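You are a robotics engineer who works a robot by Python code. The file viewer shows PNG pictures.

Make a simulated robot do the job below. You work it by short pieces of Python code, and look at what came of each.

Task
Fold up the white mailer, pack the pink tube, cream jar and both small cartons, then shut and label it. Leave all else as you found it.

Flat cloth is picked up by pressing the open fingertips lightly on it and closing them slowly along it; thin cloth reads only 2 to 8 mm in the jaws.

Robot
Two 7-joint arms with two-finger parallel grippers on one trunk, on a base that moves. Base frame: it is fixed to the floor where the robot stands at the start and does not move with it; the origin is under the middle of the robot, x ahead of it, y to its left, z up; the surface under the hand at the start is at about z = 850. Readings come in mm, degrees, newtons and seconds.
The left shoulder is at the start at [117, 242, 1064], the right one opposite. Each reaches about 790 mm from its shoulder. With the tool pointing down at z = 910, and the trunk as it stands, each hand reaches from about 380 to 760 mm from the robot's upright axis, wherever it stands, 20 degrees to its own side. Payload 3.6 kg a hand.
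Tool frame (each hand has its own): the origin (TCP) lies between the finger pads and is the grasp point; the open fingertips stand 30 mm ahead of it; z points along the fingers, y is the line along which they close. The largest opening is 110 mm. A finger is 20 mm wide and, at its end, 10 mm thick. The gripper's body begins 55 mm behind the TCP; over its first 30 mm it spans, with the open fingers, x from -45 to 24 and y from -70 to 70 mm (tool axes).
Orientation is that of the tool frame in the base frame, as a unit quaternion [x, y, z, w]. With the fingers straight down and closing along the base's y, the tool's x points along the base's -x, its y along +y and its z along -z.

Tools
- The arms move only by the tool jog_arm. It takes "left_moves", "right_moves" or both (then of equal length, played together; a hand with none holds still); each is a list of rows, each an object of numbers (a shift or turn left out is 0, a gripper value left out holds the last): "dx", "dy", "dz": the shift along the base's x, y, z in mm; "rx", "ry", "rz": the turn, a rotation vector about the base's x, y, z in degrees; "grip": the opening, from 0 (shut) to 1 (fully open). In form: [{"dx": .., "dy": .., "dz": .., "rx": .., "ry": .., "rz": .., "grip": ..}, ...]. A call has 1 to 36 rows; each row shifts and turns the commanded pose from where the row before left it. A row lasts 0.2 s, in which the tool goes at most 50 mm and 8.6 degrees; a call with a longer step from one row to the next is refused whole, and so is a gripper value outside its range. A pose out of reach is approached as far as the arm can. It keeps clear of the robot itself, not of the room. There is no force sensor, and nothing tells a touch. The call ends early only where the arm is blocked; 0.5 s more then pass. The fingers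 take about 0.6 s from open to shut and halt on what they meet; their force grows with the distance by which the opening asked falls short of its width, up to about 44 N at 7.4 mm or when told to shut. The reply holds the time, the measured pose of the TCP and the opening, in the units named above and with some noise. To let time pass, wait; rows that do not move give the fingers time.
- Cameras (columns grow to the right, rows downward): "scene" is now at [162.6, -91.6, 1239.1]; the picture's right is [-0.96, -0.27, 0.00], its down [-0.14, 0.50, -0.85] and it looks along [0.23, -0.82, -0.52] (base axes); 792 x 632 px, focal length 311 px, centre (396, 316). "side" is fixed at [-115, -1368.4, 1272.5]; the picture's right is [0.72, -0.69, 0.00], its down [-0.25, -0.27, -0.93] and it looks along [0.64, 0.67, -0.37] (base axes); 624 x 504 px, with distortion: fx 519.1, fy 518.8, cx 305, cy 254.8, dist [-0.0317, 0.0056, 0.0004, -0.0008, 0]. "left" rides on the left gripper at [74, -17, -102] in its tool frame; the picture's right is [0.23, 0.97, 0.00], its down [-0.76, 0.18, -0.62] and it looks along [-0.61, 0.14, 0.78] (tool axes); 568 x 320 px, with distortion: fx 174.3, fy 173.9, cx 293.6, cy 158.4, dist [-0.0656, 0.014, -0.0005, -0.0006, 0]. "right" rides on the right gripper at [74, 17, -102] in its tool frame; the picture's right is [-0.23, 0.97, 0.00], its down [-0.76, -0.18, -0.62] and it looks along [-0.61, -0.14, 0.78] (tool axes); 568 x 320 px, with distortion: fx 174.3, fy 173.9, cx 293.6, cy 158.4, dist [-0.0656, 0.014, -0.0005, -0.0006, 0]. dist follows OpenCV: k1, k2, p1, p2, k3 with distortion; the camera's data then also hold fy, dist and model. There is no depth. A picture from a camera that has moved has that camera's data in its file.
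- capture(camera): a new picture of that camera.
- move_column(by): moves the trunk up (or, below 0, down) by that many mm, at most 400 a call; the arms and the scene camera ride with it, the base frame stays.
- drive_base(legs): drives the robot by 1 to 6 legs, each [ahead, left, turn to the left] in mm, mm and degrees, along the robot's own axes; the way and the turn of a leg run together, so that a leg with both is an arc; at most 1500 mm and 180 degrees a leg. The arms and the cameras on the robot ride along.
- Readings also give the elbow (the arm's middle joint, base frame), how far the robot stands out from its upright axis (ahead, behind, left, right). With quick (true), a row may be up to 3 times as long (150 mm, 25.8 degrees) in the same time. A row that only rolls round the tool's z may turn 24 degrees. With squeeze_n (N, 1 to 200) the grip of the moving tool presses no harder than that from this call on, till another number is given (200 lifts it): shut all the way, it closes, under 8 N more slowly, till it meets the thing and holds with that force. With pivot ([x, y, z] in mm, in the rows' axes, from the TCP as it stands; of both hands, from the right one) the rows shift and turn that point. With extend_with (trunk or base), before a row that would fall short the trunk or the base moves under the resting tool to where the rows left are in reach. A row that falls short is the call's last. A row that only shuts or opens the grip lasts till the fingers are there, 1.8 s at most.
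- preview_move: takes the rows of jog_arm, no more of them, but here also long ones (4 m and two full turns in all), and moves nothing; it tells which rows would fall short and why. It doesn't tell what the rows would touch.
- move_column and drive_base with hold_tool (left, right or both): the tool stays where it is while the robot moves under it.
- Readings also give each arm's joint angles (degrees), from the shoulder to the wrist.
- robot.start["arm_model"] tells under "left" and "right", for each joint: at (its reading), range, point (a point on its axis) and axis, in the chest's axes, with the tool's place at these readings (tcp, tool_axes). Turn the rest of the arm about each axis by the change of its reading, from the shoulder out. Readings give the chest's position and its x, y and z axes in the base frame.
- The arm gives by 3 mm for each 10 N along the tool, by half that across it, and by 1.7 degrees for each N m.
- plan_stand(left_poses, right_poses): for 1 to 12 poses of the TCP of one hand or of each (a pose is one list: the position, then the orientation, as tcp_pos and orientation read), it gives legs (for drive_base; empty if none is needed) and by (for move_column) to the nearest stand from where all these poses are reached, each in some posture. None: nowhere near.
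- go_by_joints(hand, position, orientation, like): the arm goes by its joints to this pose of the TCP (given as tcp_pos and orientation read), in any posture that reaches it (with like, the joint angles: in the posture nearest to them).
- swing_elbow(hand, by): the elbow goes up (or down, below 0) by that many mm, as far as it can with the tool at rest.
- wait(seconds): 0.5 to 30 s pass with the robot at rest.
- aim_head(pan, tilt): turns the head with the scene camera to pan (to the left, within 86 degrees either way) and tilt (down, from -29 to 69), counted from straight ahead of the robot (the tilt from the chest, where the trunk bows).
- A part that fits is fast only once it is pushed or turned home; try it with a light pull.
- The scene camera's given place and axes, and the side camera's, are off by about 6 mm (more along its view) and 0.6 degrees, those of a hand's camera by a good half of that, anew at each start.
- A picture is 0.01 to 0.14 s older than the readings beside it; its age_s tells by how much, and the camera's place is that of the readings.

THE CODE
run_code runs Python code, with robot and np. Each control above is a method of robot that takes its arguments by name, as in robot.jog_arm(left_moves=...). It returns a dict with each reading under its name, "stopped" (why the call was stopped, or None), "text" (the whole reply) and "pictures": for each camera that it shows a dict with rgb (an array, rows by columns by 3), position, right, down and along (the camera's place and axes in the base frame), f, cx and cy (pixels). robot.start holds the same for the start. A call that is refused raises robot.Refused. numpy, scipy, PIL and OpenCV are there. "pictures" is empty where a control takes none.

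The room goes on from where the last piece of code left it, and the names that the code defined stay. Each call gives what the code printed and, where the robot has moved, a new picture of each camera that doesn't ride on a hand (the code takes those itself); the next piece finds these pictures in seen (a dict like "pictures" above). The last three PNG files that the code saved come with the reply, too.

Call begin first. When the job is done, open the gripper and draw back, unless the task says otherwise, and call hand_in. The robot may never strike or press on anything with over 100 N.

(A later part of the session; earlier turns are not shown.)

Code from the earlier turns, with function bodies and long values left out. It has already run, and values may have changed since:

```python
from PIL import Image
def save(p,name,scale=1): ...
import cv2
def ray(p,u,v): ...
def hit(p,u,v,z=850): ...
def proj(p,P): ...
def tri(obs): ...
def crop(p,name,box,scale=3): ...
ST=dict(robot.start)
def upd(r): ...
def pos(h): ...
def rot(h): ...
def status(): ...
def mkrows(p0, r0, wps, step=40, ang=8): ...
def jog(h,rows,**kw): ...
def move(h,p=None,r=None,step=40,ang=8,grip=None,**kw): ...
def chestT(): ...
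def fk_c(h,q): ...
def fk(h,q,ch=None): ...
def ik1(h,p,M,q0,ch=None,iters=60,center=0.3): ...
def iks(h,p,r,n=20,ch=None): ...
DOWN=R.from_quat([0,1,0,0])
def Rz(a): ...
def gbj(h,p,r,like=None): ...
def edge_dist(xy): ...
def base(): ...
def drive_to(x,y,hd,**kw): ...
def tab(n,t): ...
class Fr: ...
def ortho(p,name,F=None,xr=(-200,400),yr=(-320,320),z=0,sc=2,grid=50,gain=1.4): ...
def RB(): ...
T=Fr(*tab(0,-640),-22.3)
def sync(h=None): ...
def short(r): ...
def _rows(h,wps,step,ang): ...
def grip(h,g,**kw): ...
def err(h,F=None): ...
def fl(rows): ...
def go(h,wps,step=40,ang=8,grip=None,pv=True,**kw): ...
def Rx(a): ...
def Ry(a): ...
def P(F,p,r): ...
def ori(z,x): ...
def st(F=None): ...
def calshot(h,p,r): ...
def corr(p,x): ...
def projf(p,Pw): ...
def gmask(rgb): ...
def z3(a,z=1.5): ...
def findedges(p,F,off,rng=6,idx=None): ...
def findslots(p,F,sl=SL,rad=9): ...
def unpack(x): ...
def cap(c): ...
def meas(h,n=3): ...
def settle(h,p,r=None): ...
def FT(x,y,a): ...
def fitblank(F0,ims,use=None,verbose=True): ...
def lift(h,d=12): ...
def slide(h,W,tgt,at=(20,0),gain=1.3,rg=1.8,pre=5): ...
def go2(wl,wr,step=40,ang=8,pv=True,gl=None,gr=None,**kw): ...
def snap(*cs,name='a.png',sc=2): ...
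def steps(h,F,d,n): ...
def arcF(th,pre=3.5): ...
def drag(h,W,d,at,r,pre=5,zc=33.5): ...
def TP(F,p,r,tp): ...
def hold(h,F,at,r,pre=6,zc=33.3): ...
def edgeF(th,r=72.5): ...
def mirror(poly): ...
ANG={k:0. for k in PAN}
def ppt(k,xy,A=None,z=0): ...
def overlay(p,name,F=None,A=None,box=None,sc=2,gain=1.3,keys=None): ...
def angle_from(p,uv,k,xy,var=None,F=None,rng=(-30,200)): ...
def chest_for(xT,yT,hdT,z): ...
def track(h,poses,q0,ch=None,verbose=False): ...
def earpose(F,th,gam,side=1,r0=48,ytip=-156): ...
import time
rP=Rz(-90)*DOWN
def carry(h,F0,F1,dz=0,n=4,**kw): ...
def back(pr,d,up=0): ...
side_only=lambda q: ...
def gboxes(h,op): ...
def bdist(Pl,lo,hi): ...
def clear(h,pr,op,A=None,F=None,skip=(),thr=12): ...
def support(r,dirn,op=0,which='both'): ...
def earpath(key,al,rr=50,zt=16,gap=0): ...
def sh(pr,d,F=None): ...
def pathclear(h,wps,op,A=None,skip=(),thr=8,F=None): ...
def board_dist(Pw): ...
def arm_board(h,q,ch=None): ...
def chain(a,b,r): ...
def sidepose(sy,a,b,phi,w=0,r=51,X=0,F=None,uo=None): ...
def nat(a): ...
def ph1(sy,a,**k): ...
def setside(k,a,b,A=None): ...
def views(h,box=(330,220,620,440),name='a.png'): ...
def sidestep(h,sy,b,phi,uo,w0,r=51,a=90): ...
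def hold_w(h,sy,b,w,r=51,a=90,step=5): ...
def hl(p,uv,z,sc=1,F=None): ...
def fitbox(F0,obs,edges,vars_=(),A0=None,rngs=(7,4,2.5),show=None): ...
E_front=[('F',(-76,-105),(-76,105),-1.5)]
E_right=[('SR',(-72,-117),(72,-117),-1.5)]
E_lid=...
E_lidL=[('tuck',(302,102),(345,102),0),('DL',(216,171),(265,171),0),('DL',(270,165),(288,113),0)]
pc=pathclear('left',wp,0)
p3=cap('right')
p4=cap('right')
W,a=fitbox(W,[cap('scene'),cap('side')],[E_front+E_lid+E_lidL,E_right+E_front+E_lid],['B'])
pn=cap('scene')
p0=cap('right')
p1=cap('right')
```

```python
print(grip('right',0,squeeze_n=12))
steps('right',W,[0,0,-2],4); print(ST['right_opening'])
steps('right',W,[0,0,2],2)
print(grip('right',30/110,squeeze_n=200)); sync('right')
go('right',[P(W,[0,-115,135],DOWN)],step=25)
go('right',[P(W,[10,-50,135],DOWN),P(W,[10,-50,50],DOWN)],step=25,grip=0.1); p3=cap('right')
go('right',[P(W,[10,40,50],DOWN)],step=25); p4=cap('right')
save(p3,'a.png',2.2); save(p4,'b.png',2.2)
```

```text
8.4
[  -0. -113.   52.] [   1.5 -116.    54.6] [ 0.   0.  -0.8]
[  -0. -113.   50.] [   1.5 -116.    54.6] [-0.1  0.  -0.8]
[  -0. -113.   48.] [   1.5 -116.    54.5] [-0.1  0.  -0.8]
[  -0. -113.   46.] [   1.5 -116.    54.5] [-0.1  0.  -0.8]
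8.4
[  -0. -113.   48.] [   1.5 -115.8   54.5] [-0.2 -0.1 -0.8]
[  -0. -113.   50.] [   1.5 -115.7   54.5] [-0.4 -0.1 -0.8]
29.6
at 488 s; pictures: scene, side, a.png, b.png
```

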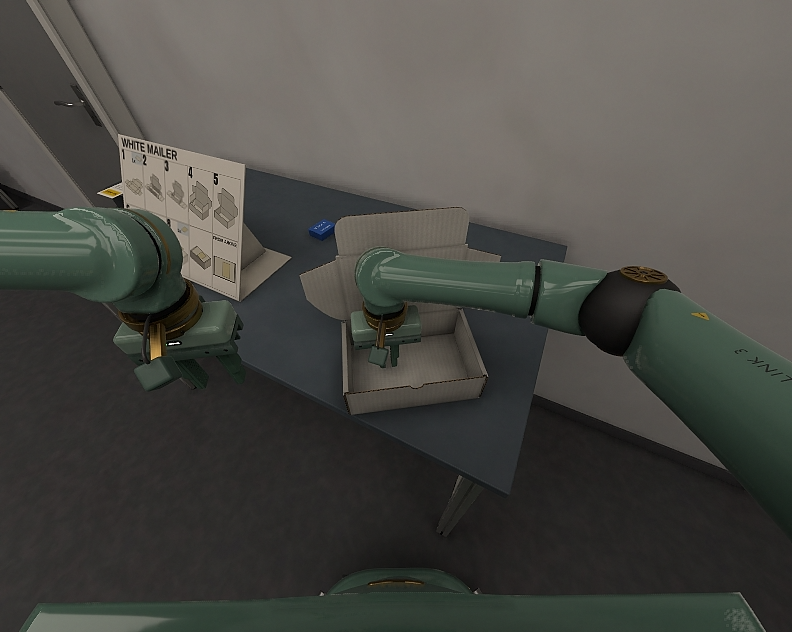

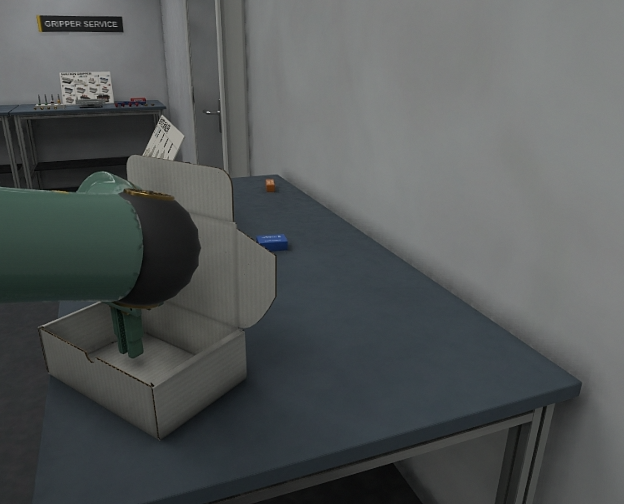

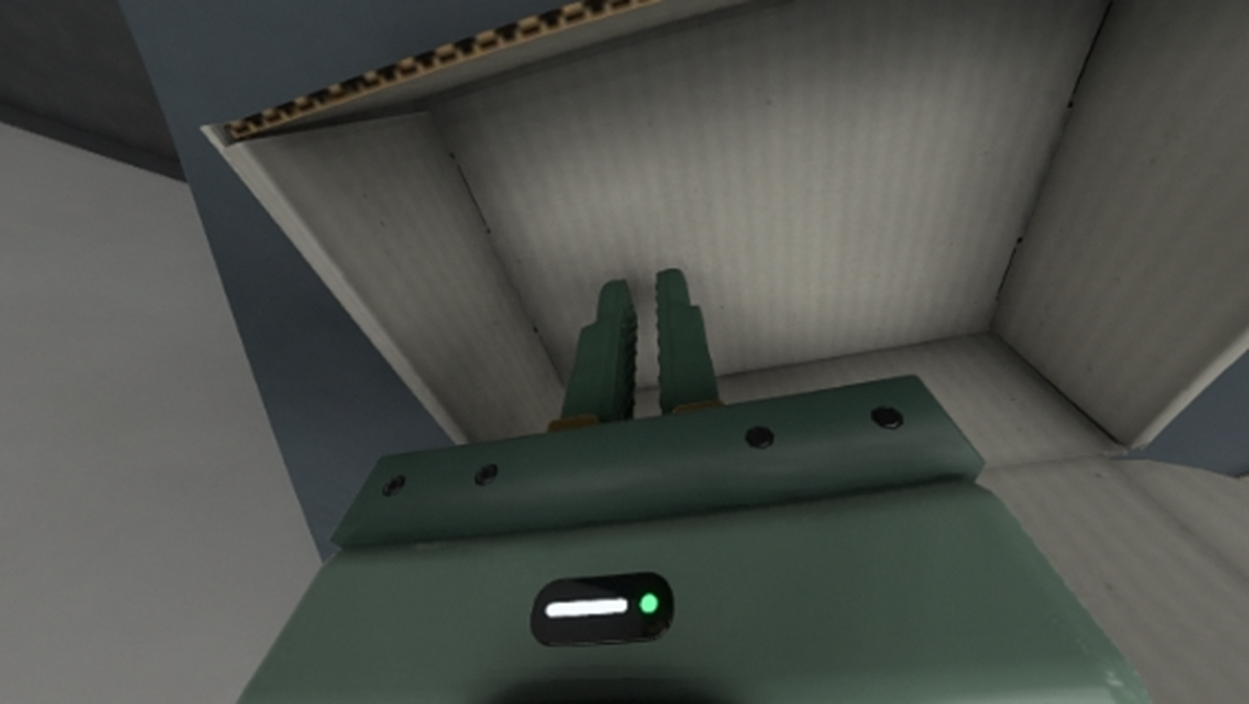

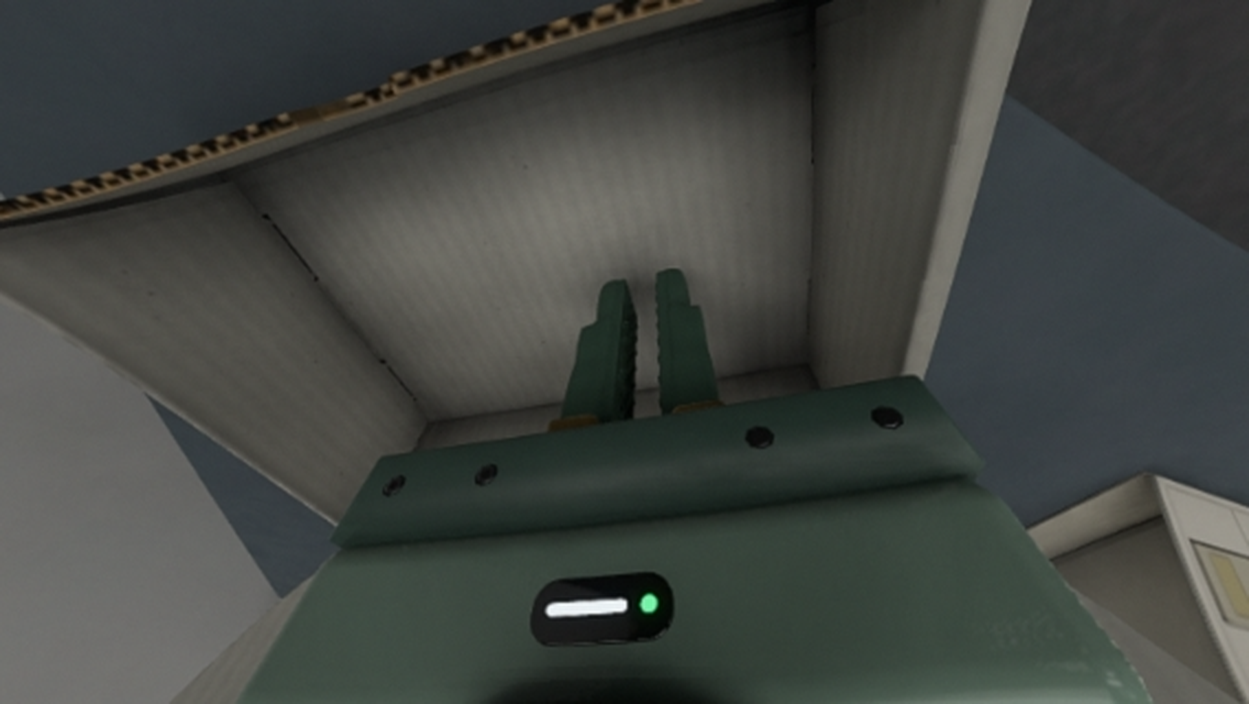

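```python
go('right',[P(W,[10,-10,50],DOWN)],step=25); pa=cap('right')
t0=time.time(); upd(robot.wait(seconds=30)); pb=cap('right'); print(time.time()-t0)
Image.fromarray(np.vstack([p['rgb'][10:190,120:500] for p in(pa,pb)])).resize((1140,1080),Image.LANCZOS).save('a.png')
```

```text
24.398107528686523
at 519 s; pictures: scene, side, a.png
```

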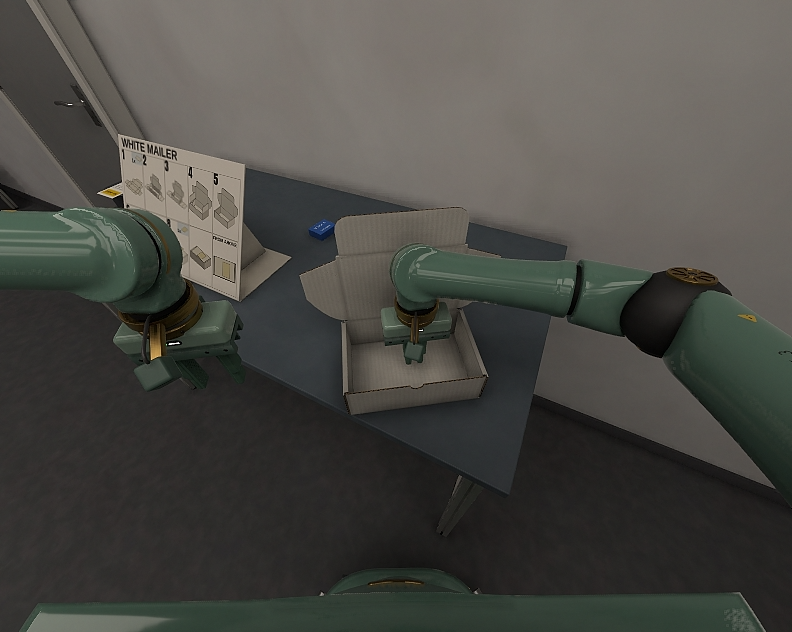

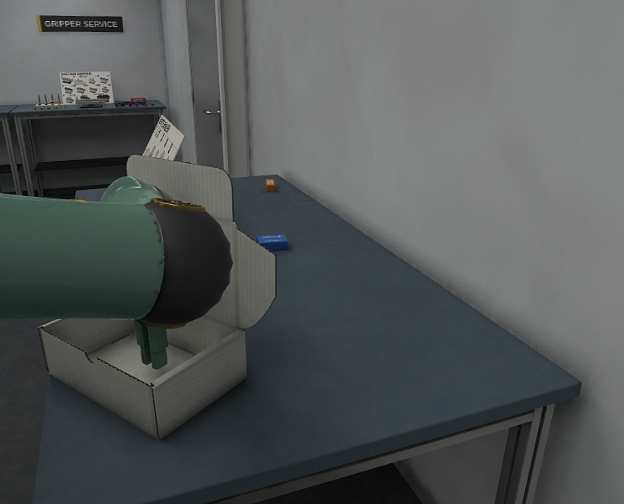

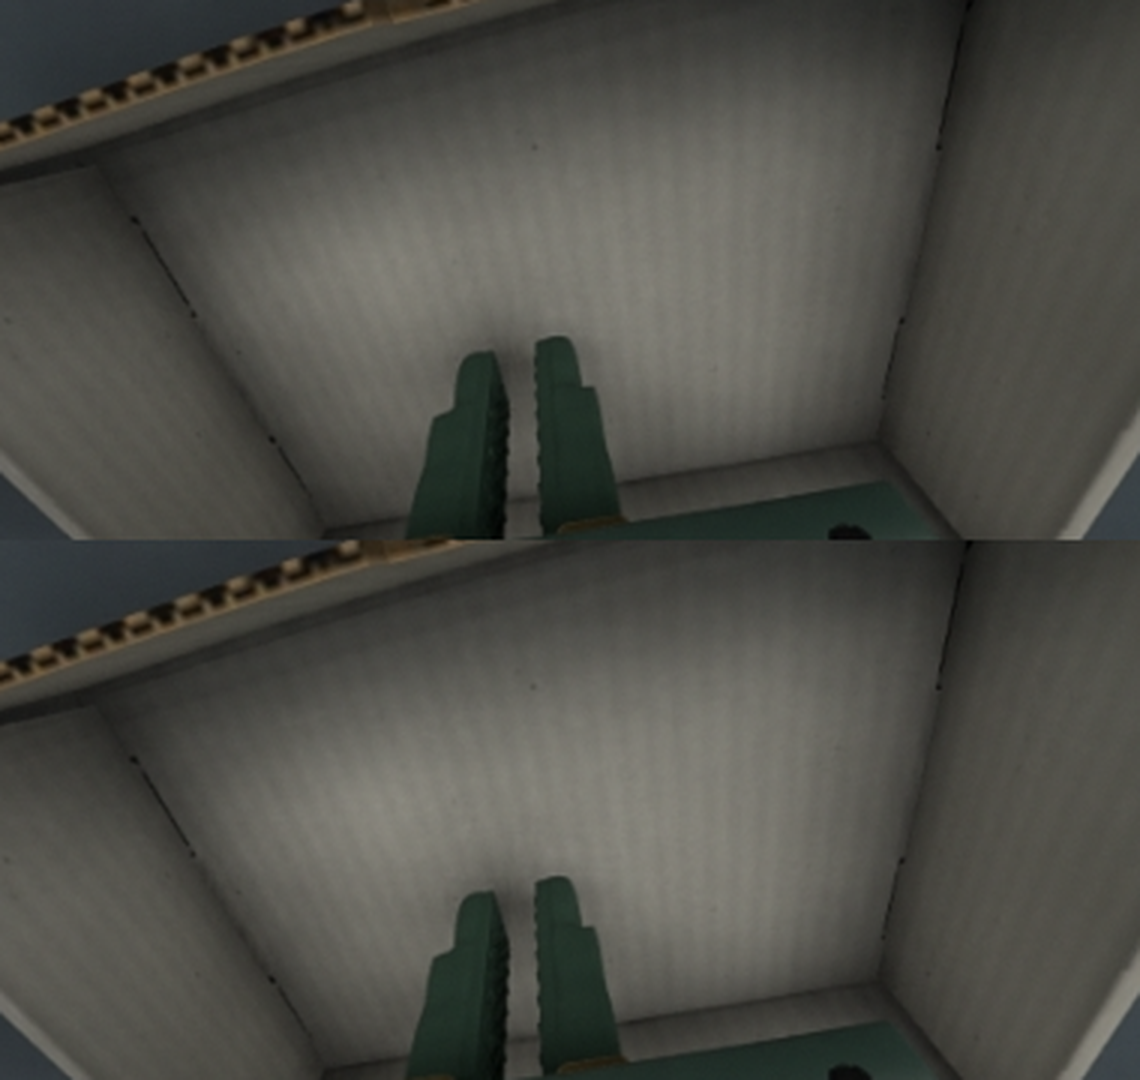

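```python
go('right',[P(W,[0,-10,140],DOWN),P(W,[-70,-280,170],DOWN)],step=30)
E_left=[('SL',(-72,117),(72,117),-1.5)]
W,a=fitbox(W,[cap('scene'),cap('side')],[E_front+E_lid+E_lidL,E_right+E_front+E_lid],['B']); ANG.update(a)
go('left',[P(W,[-77,150,150],rP),P(W,[-77,45,140],rP)],grip=0.3)
settle('left',*P(W,[-77,45,120],rP)); go('left',[P(W,[-77,45,65],rP)],step=15)
print(grip('left',0,squeeze_n=15))
W2=FT(150,-10,0); carry('left',W,W2,dz=0.5,step=8,ang=3); W=W2
grip('left',0.3,squeeze_n=200); go('left',[P(W,[-77,45,150],rP)],step=25)
B=RB(); go('left',[P(B,[330,300,230],Rz(-30)*DOWN)]); go('right',[P(B,[300,-330,230],Rz(30)*DOWN)])
p=T.w([-330,150,0]); 
r=upd(robot.drive_base(legs=[[0,0,-27]])); short(r); sync(); st(T)
W,a=fitbox(W,[cap('scene'),cap('side')],[E_front+E_lid+E_lidL,E_right+E_lid],['B']); ANG.update(a)
overlay(cap('scene'),'a.png',box=(150,150,560,460),sc=2.8)
```

```text
box at T [115.5 -21.2] 33.67 {'B': np.float64(88.5)} [70, 13] med 0.28
2.7
left tcp [ 10.7  93.1 232.1] z [-0.  0. -1.] x [-0.87  0.5   0.  ] open 32.8 J [ 136   73 -121  136  136 -106   62] err [0. 0. 0.] [0. 0. 0.]
right tcp [ -11.6 -537.5  229.4] z [ 0.  0. -1.] x [-0.86 -0.51 -0.  ] open 10.4 J [  97   85  -78  140  141 -121   67] err [0. 0. 0.] [0. 0. 0.]
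chest [-273. -210.  372.] t 540.6
box at T [148.8 -10.2] -0.47 {'B': np.float64(88.5)} [70, 48] med 0.26
at 541 s; pictures: scene, side, a.png
```

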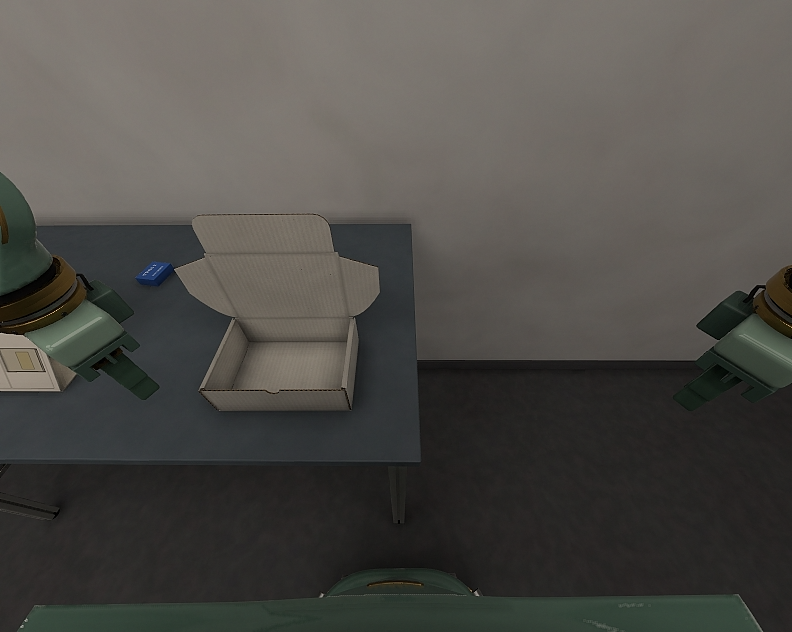

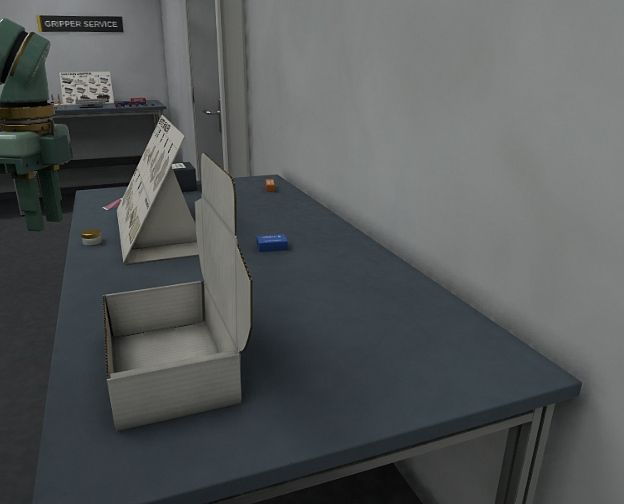

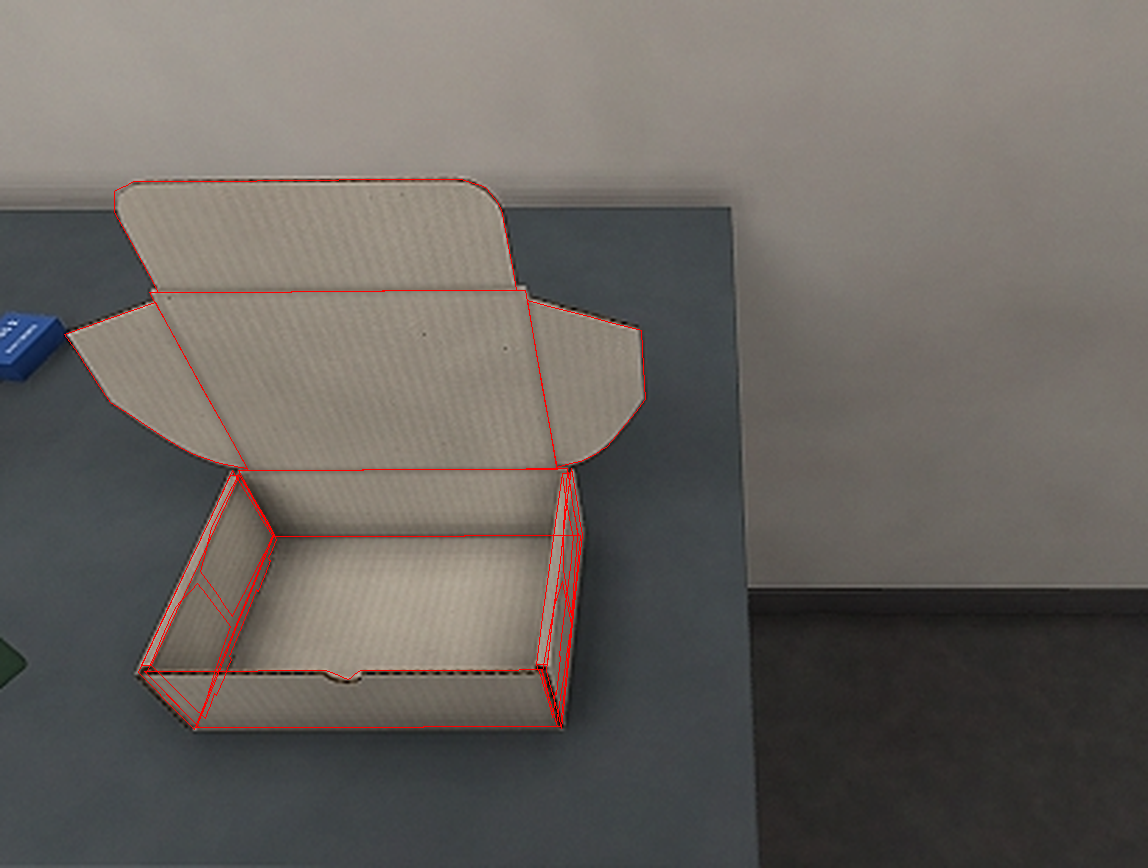

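```python
WBOX=W
def driveT(x,y,a=0):
    p=T.w([x,y,0]); r=drive_to(p[0],p[1],T.a+a); short(r); sync(); print('robot at T',T.l([*base()[:2],850])[:2].round(),round(base()[2]-T.a,1))
driveT(-330,860)
upd(robot.aim_head(pan=0,tilt=42))
pE=cap('scene'); save(pE,'a.png',1.6)
ortho(pE,'b.png',T,xr=(-50,720),yr=(700,1250),z=0,sc=1.5)
```

```text
robot at T [-348.  828.] 1.8
at 548 s; pictures: scene, side, a.png, b.png
```

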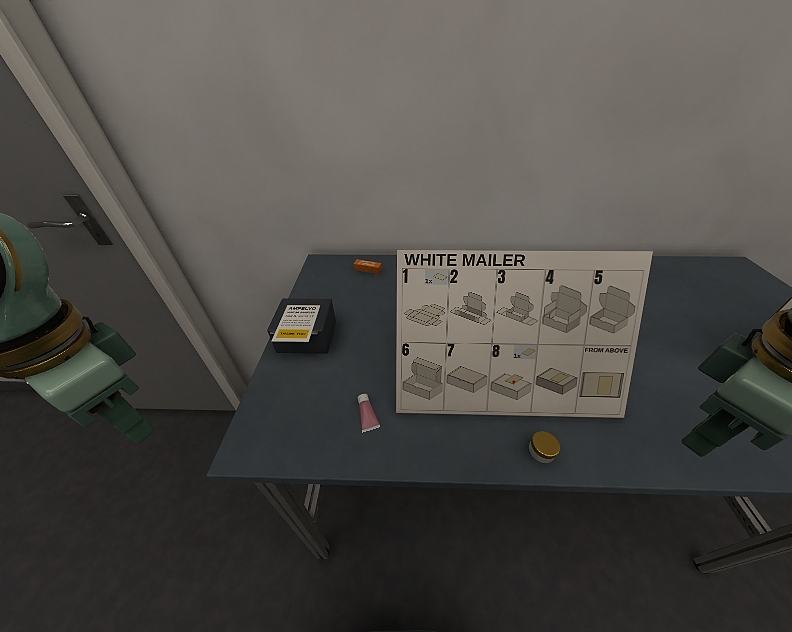

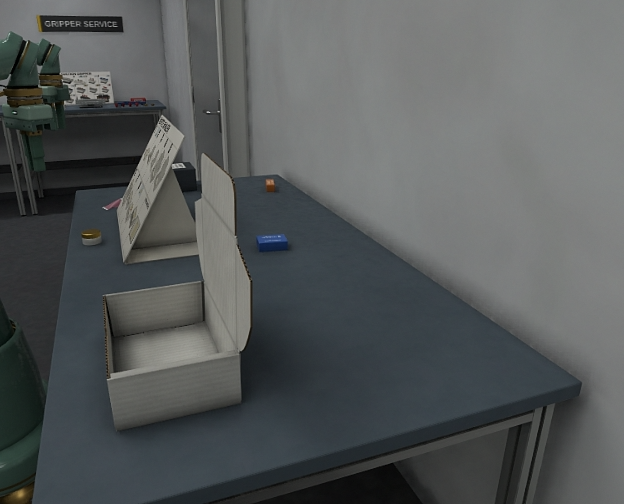

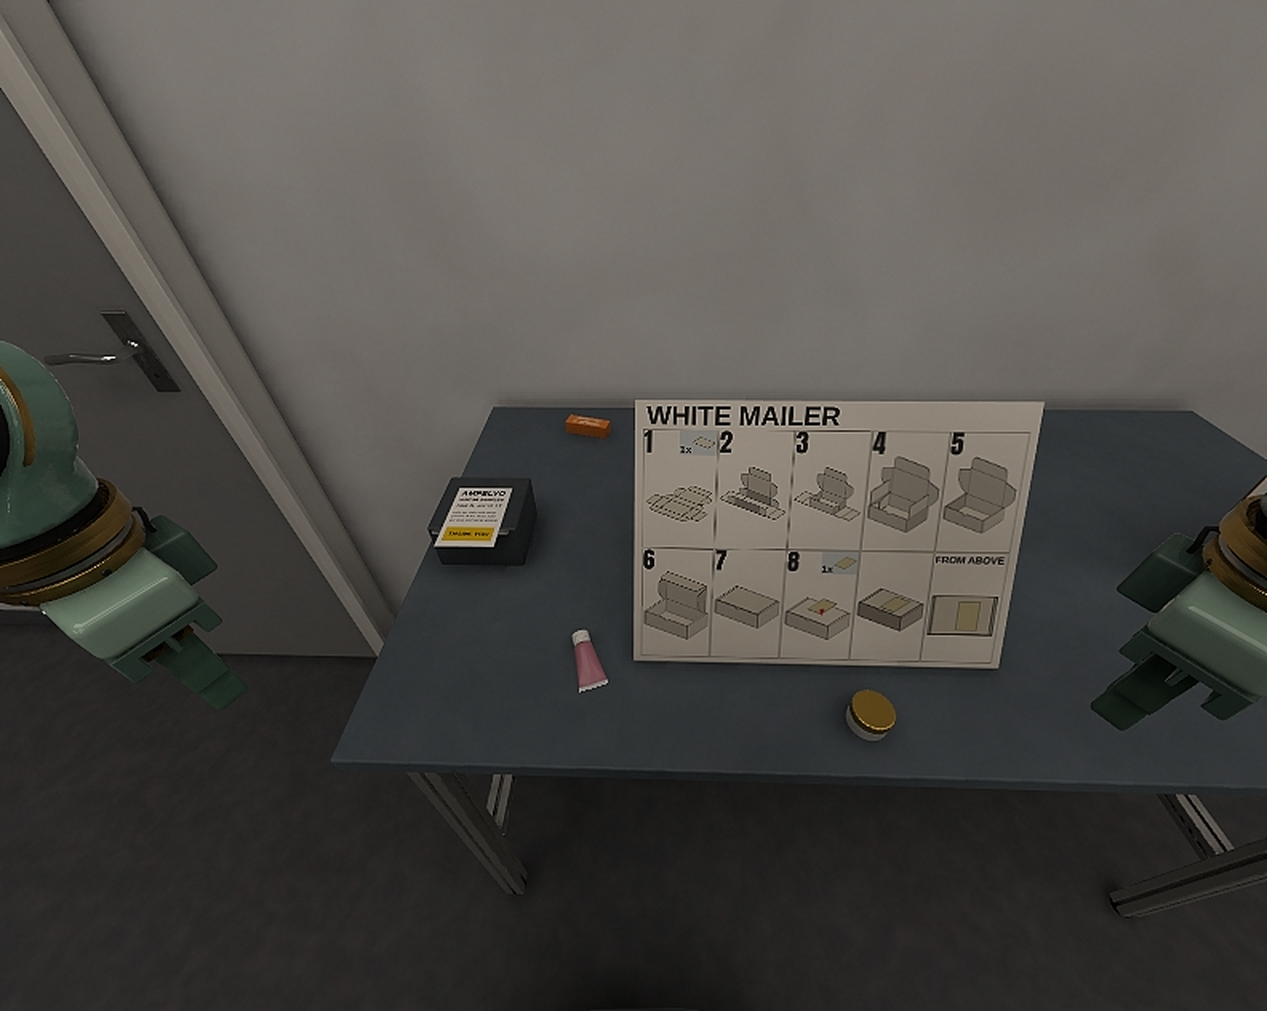

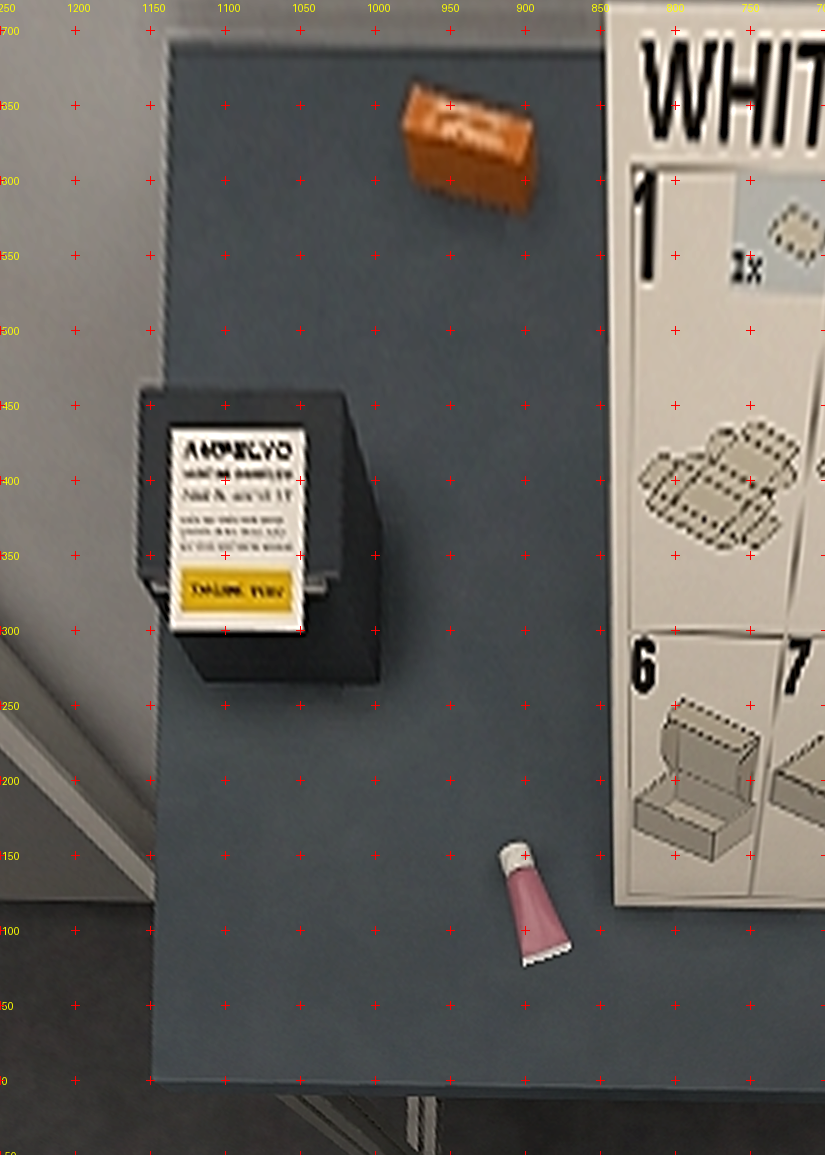

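```python
r_=ori([0.7,0,-0.7],[0,0,1])
try:
    go('right',[P(T,[50,490,130],ori([0.45,0,-0.9],[-1,0,0]))],grip=1)
except RuntimeError as e: print(e)
st(T); pb=cap('right')
def planeview(p,o,ux,uy,w,h,sc,name,gain=1.4):
    U,V=np.meshgrid(np.arange(0,w,1/sc),np.arange(0,h,1/sc)); Pw=o+U.ravel()[:,None]*ux+V.ravel()[:,None]*uy
    uv=projf(p,Pw); im=cv2.remap(p['rgb'],uv[:,0].reshape(U.shape).astype('f'),uv[:,1].reshape(U.shape).astype('f'),cv2.INTER_CUBIC)
    im=Image.fromarray(np.clip(im*float(gain),0,255).astype('uint8'))
    if name: im.save(name)
    return im
up=np.array([161,0,262.]);up/=np.linalg.norm(up)
planeview(pb,T.w(np.array([112,680,0])+up*150),T.R.apply([0,-1,0]),T.R.apply(-up),280,160,5,'a.png'); save(pb,'b.png',2)
```

```text
left tcp [ -23.  1136.8  231.7] z [-0. -0. -1.] x [-0.88  0.48 -0.  ] open 32.8 J [ 136   73 -121  136  136 -106   62] err [-0.1 -0.   0.1] [0. 0. 0.]
right tcp [ 49.7 489.6 129.6] z [ 0.44  0.   -0.9 ] x [-0.9   0.   -0.44] open 110.0 J [ 78  88 -88 138  76 -77  82] err [-0.3 -0.4 -0.4] [ 0.2  0.2 -0.2]
chest [-303.  829.  371.] t 550.0
at 550 s; pictures: scene, side, a.png, b.png
```

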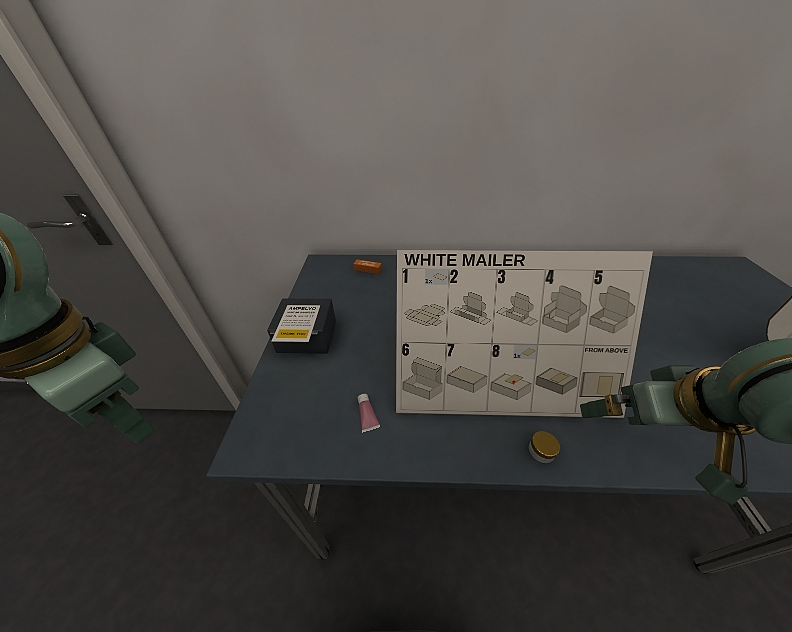

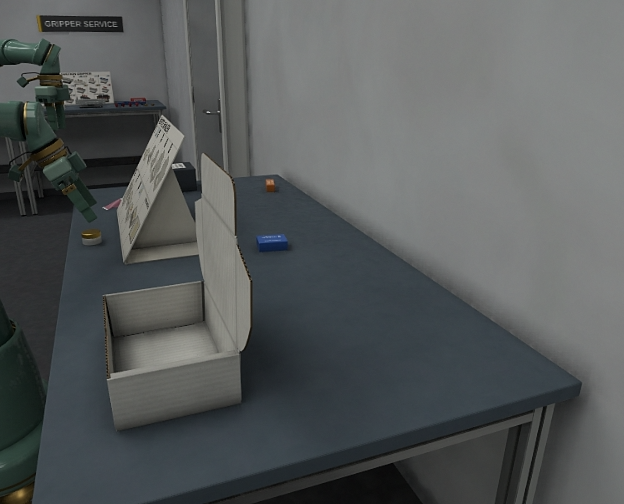

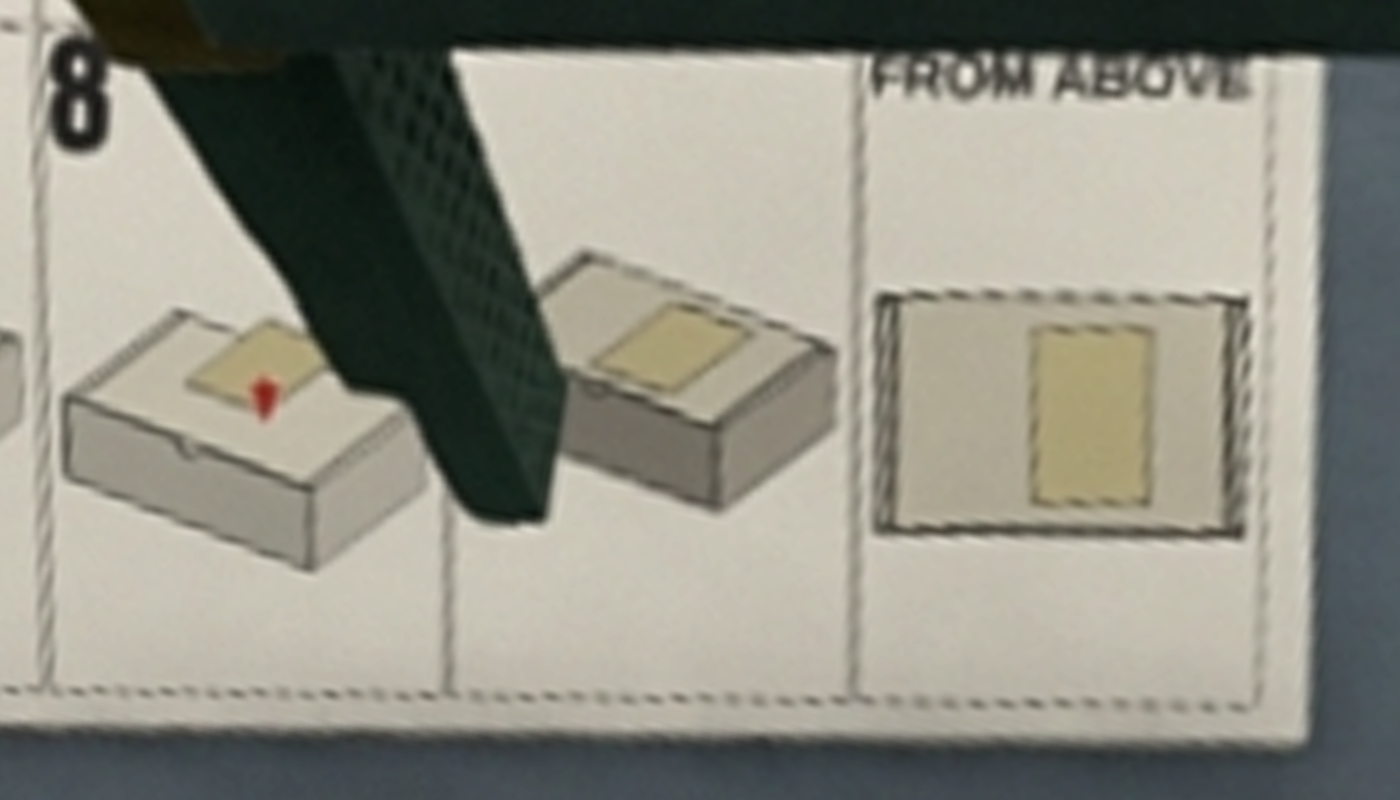

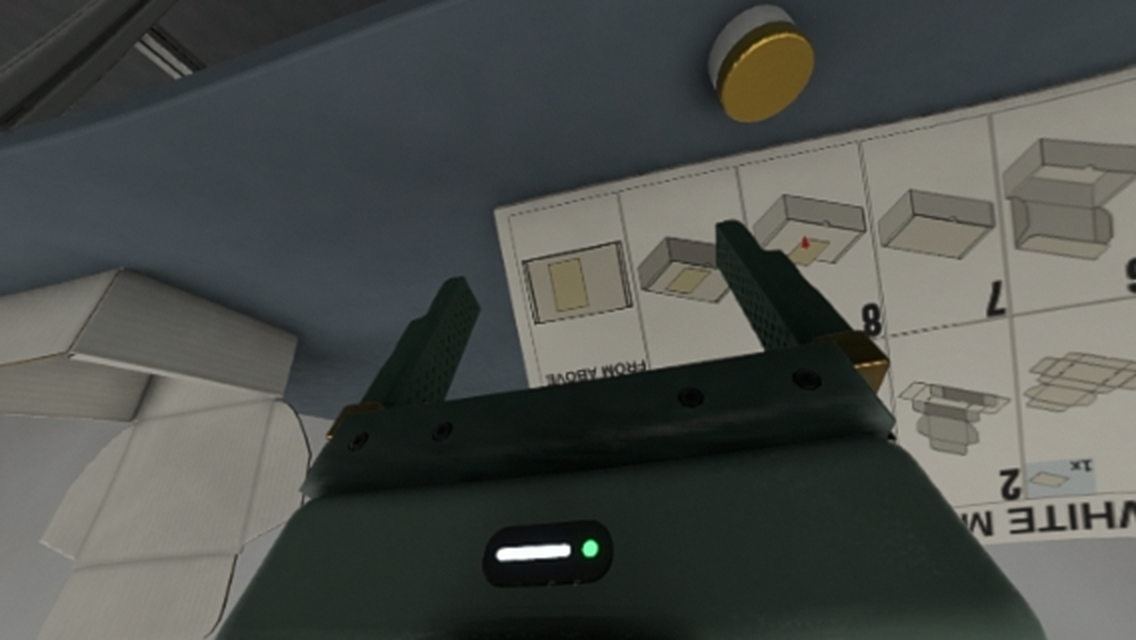

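```python
def gripper_board(h,pr,op):
    p,r=pr; d=[]
    for n,(lo,hi) in gboxes(h,op).items():
        c=np.array([[x,y,z] for x in np.linspace(lo[0],hi[0],3) for y in np.linspace(lo[1],hi[1],5) for z in np.linspace(lo[2],hi[2],3)]); d.append((round(board_dist(r.apply(c)+p).min()),n))
    return min(d)
rT=Rz(16)*Ry(-14)*DOWN
tubeC=np.array([120,897,2.5])
gT=TP(T,tubeC,rT,[0,0,30])
print(gripper_board('right',gT,44),gripper_board('right',back(gT,70),44))
go('right',[P(T,[20,600,170],Ry(-14)*DOWN),P(T,[40,850,160],rT),back(gT,75)],grip=0.42)
settle('right',*back(gT,60)); print(arm_board('right',ST['right_joint angles']))
pr_=cap('right'); save(pr_,'a.png',2); ortho(pr_,'b.png',T,xr=(50,200),yr=(810,970),z=8,sc=5,grid=25)
```

```text
(15, 'fB') (32, 'tipB')
15
at 555 s; pictures: scene, side, a.png, b.png
```

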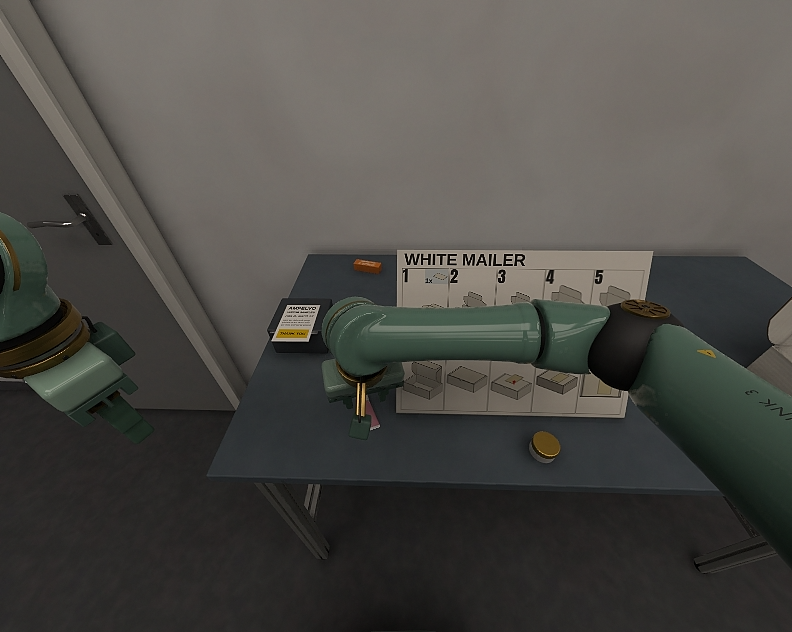

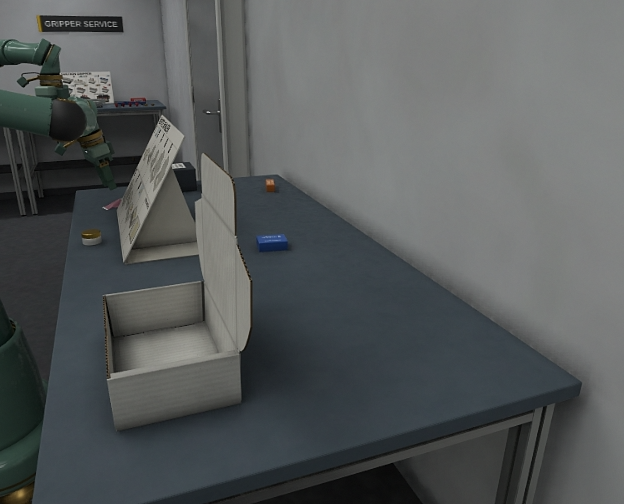

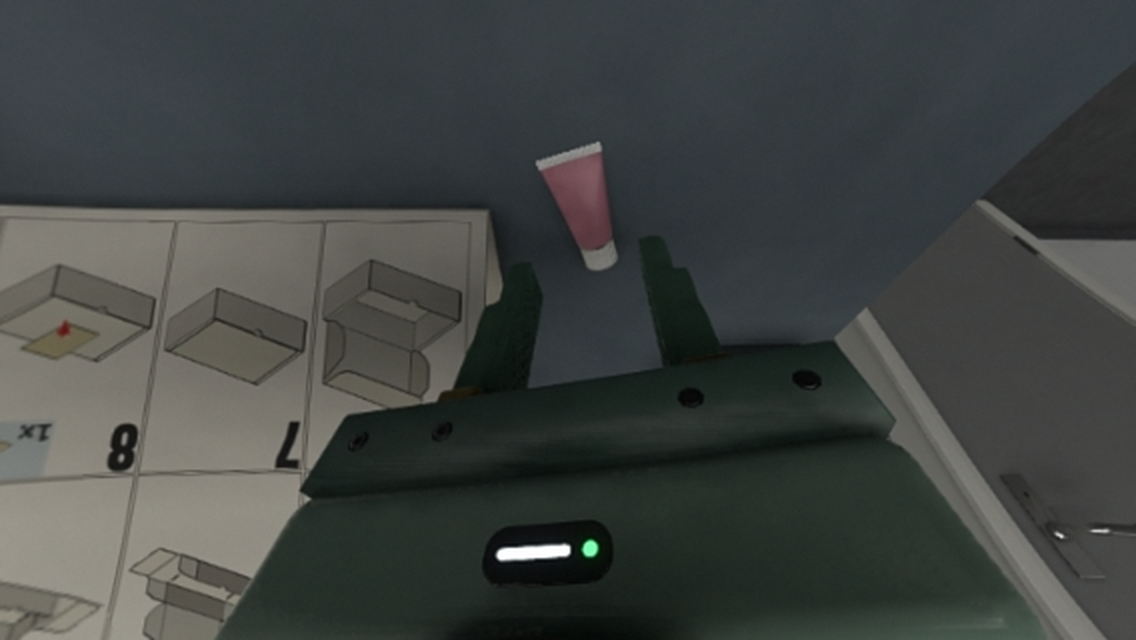

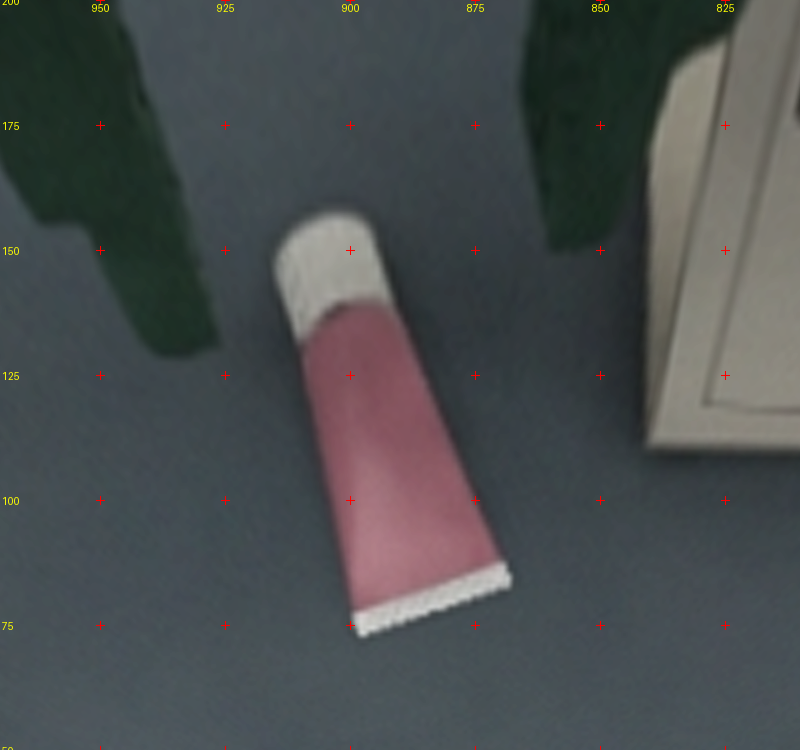

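```python
gT=TP(T,[126,897.5,4.2],Rz(17)*Ry(-14)*DOWN,[0,0,30])
go('right',[back(gT,25)],step=15,grip=0.38); settle('right',*back(gT,12)); go('right',[gT],step=5); print(err('right'))
print(grip('right',0,squeeze_n=8))
go('right',[sh(gT,[-5,0,30],T)],step=10); print(ST['right_opening'])
pr_=cap('right'); save(pr_,'a.png',2)
go('right',[sh(gT,[-70,0,130],T)],step=25); print(ST['right_opening'])
```

```text
(array([-1.3,  0.4, -1.2]), array([0.2, 0. , 0.1]))
24.4
24.4
24.4
at 561 s; pictures: scene, side, a.png
```

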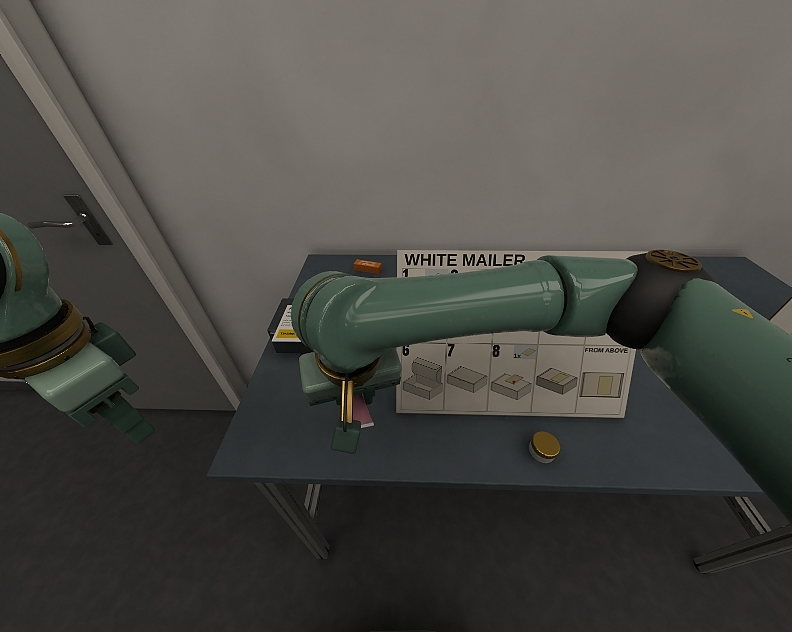

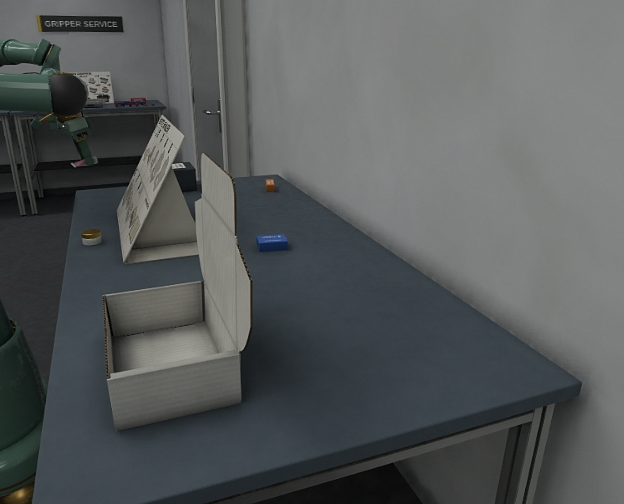

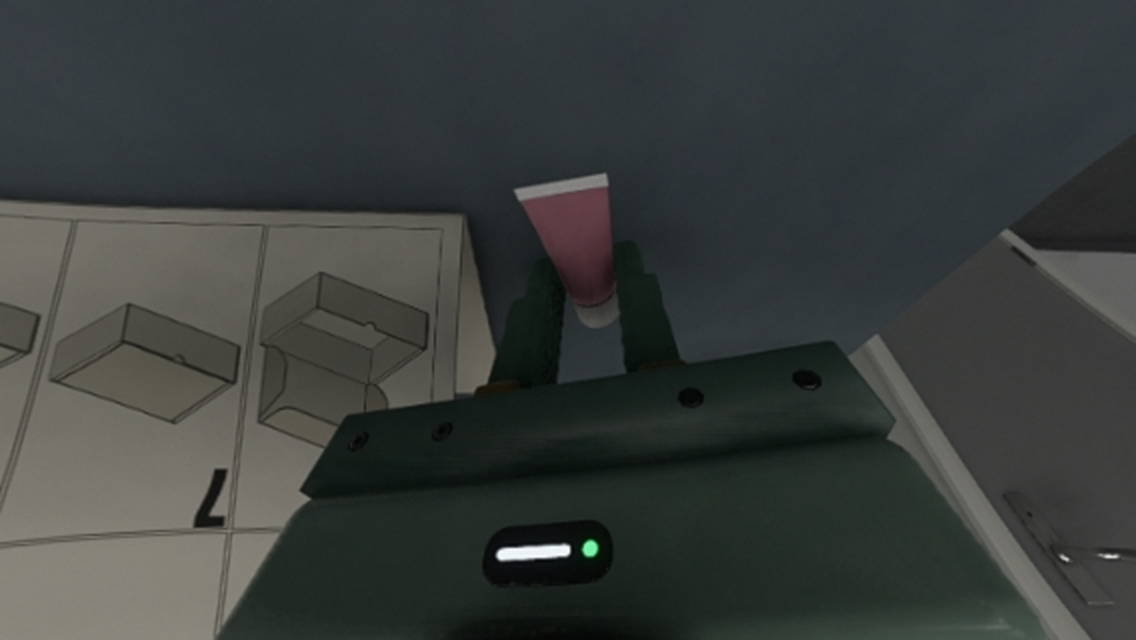

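```python
go('right',[TP(T,[45,760,125],Ry(-14)*DOWN,[0,0,30])],step=20)
print(ST['right_opening'],arm_board('right',ST['right_joint angles']))
driveT(-335,150); print(ST['right_opening']); st(T)
upd(robot.aim_head(pan=-15,tilt=48))
W,a=fitbox(WBOX,[cap('scene'),cap('side')],[E_front+E_lid+E_lidL,E_right+E_lid],['B']); ANG.update(a)
```

```text
24.4 83
robot at T [-327.  138.] 0.5
24.4
left tcp [  0.  441.1 231.7] z [-0.  0. -1.] x [-0.87  0.5   0.  ] open 32.8 J [ 136   73 -121  136  136 -106   62] err [0. 0. 0.] [0. 0. 0.]
right tcp [ 55.4  61.5 153.4] z [ 0.25 -0.   -0.97] x [-0.97  0.02 -0.25] open 24.4 J [  94   29  -94  127  106 -109  135] err [0. 0. 0.] [0. 0. 0.]
chest [-286.  139.  369.] t 567.8
box at T [147.4  -9.8] -0.19 {'B': np.float64(88.2)} [48, 47] med 0.26
at 569 s; pictures: scene, side
```

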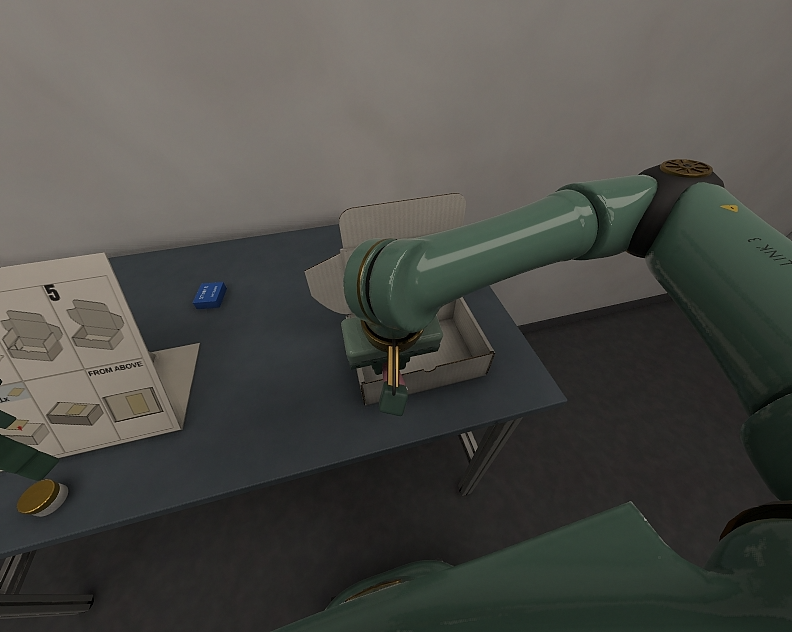

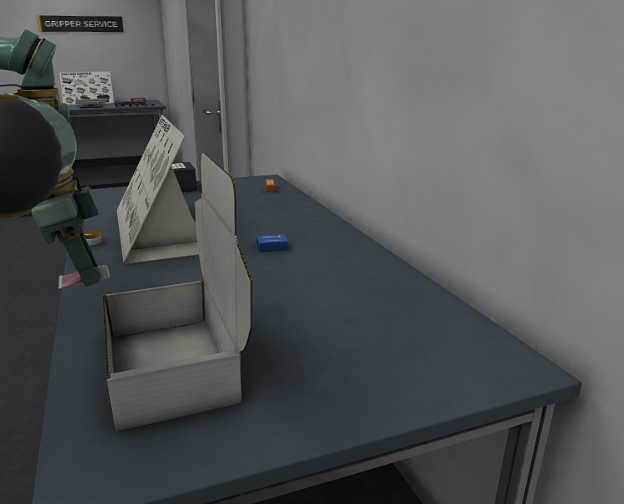

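```python
pT=TP(W,[26,-64,6.6],Ry(-14)*DOWN,[0,0,30])
print(clear('right',pT,34,skip=[('base','t')],thr=15))
go('right',[sh(pT,[0,0,115])],step=25); settle('right',*sh(pT,[0,0,100])); go('right',[sh(pT,[0,0,15])],step=15)
settle('right',*sh(pT,[0,0,8])); go('right',[pT],step=3); print(err('right',W))
print(grip('right',34/110,squeeze_n=200))
go('right',[sh(pT,[0,0,30])],step=10); save(cap('right'),'a.png',2)
go('right',[sh(pT,[0,0,120]),P(W,[-110,-200,180],DOWN)],step=30)
# jar with the left hand
rJ=Ry(-14)*DOWN
go('left',[TP(T,[45,590,90],rJ,[0,0,30])],grip=0.65)
pl=cap('left'); ortho(pl,'b.png',T,xr=(-20,130),yr=(510,670),z=28,sc=5,grid=25)
```

```text
[('SR', 'rail', 9), ('PR', 'fB', 15), ('PR', 'rail', 9), ('IR', 'fB', 15), ('IR', 'rail', 9)]
(array([0.5, 1. , 0.4]), array([ 0.1,  0.2, -0. ]))
34.4
at 581 s; pictures: scene, side, a.png, b.png
```

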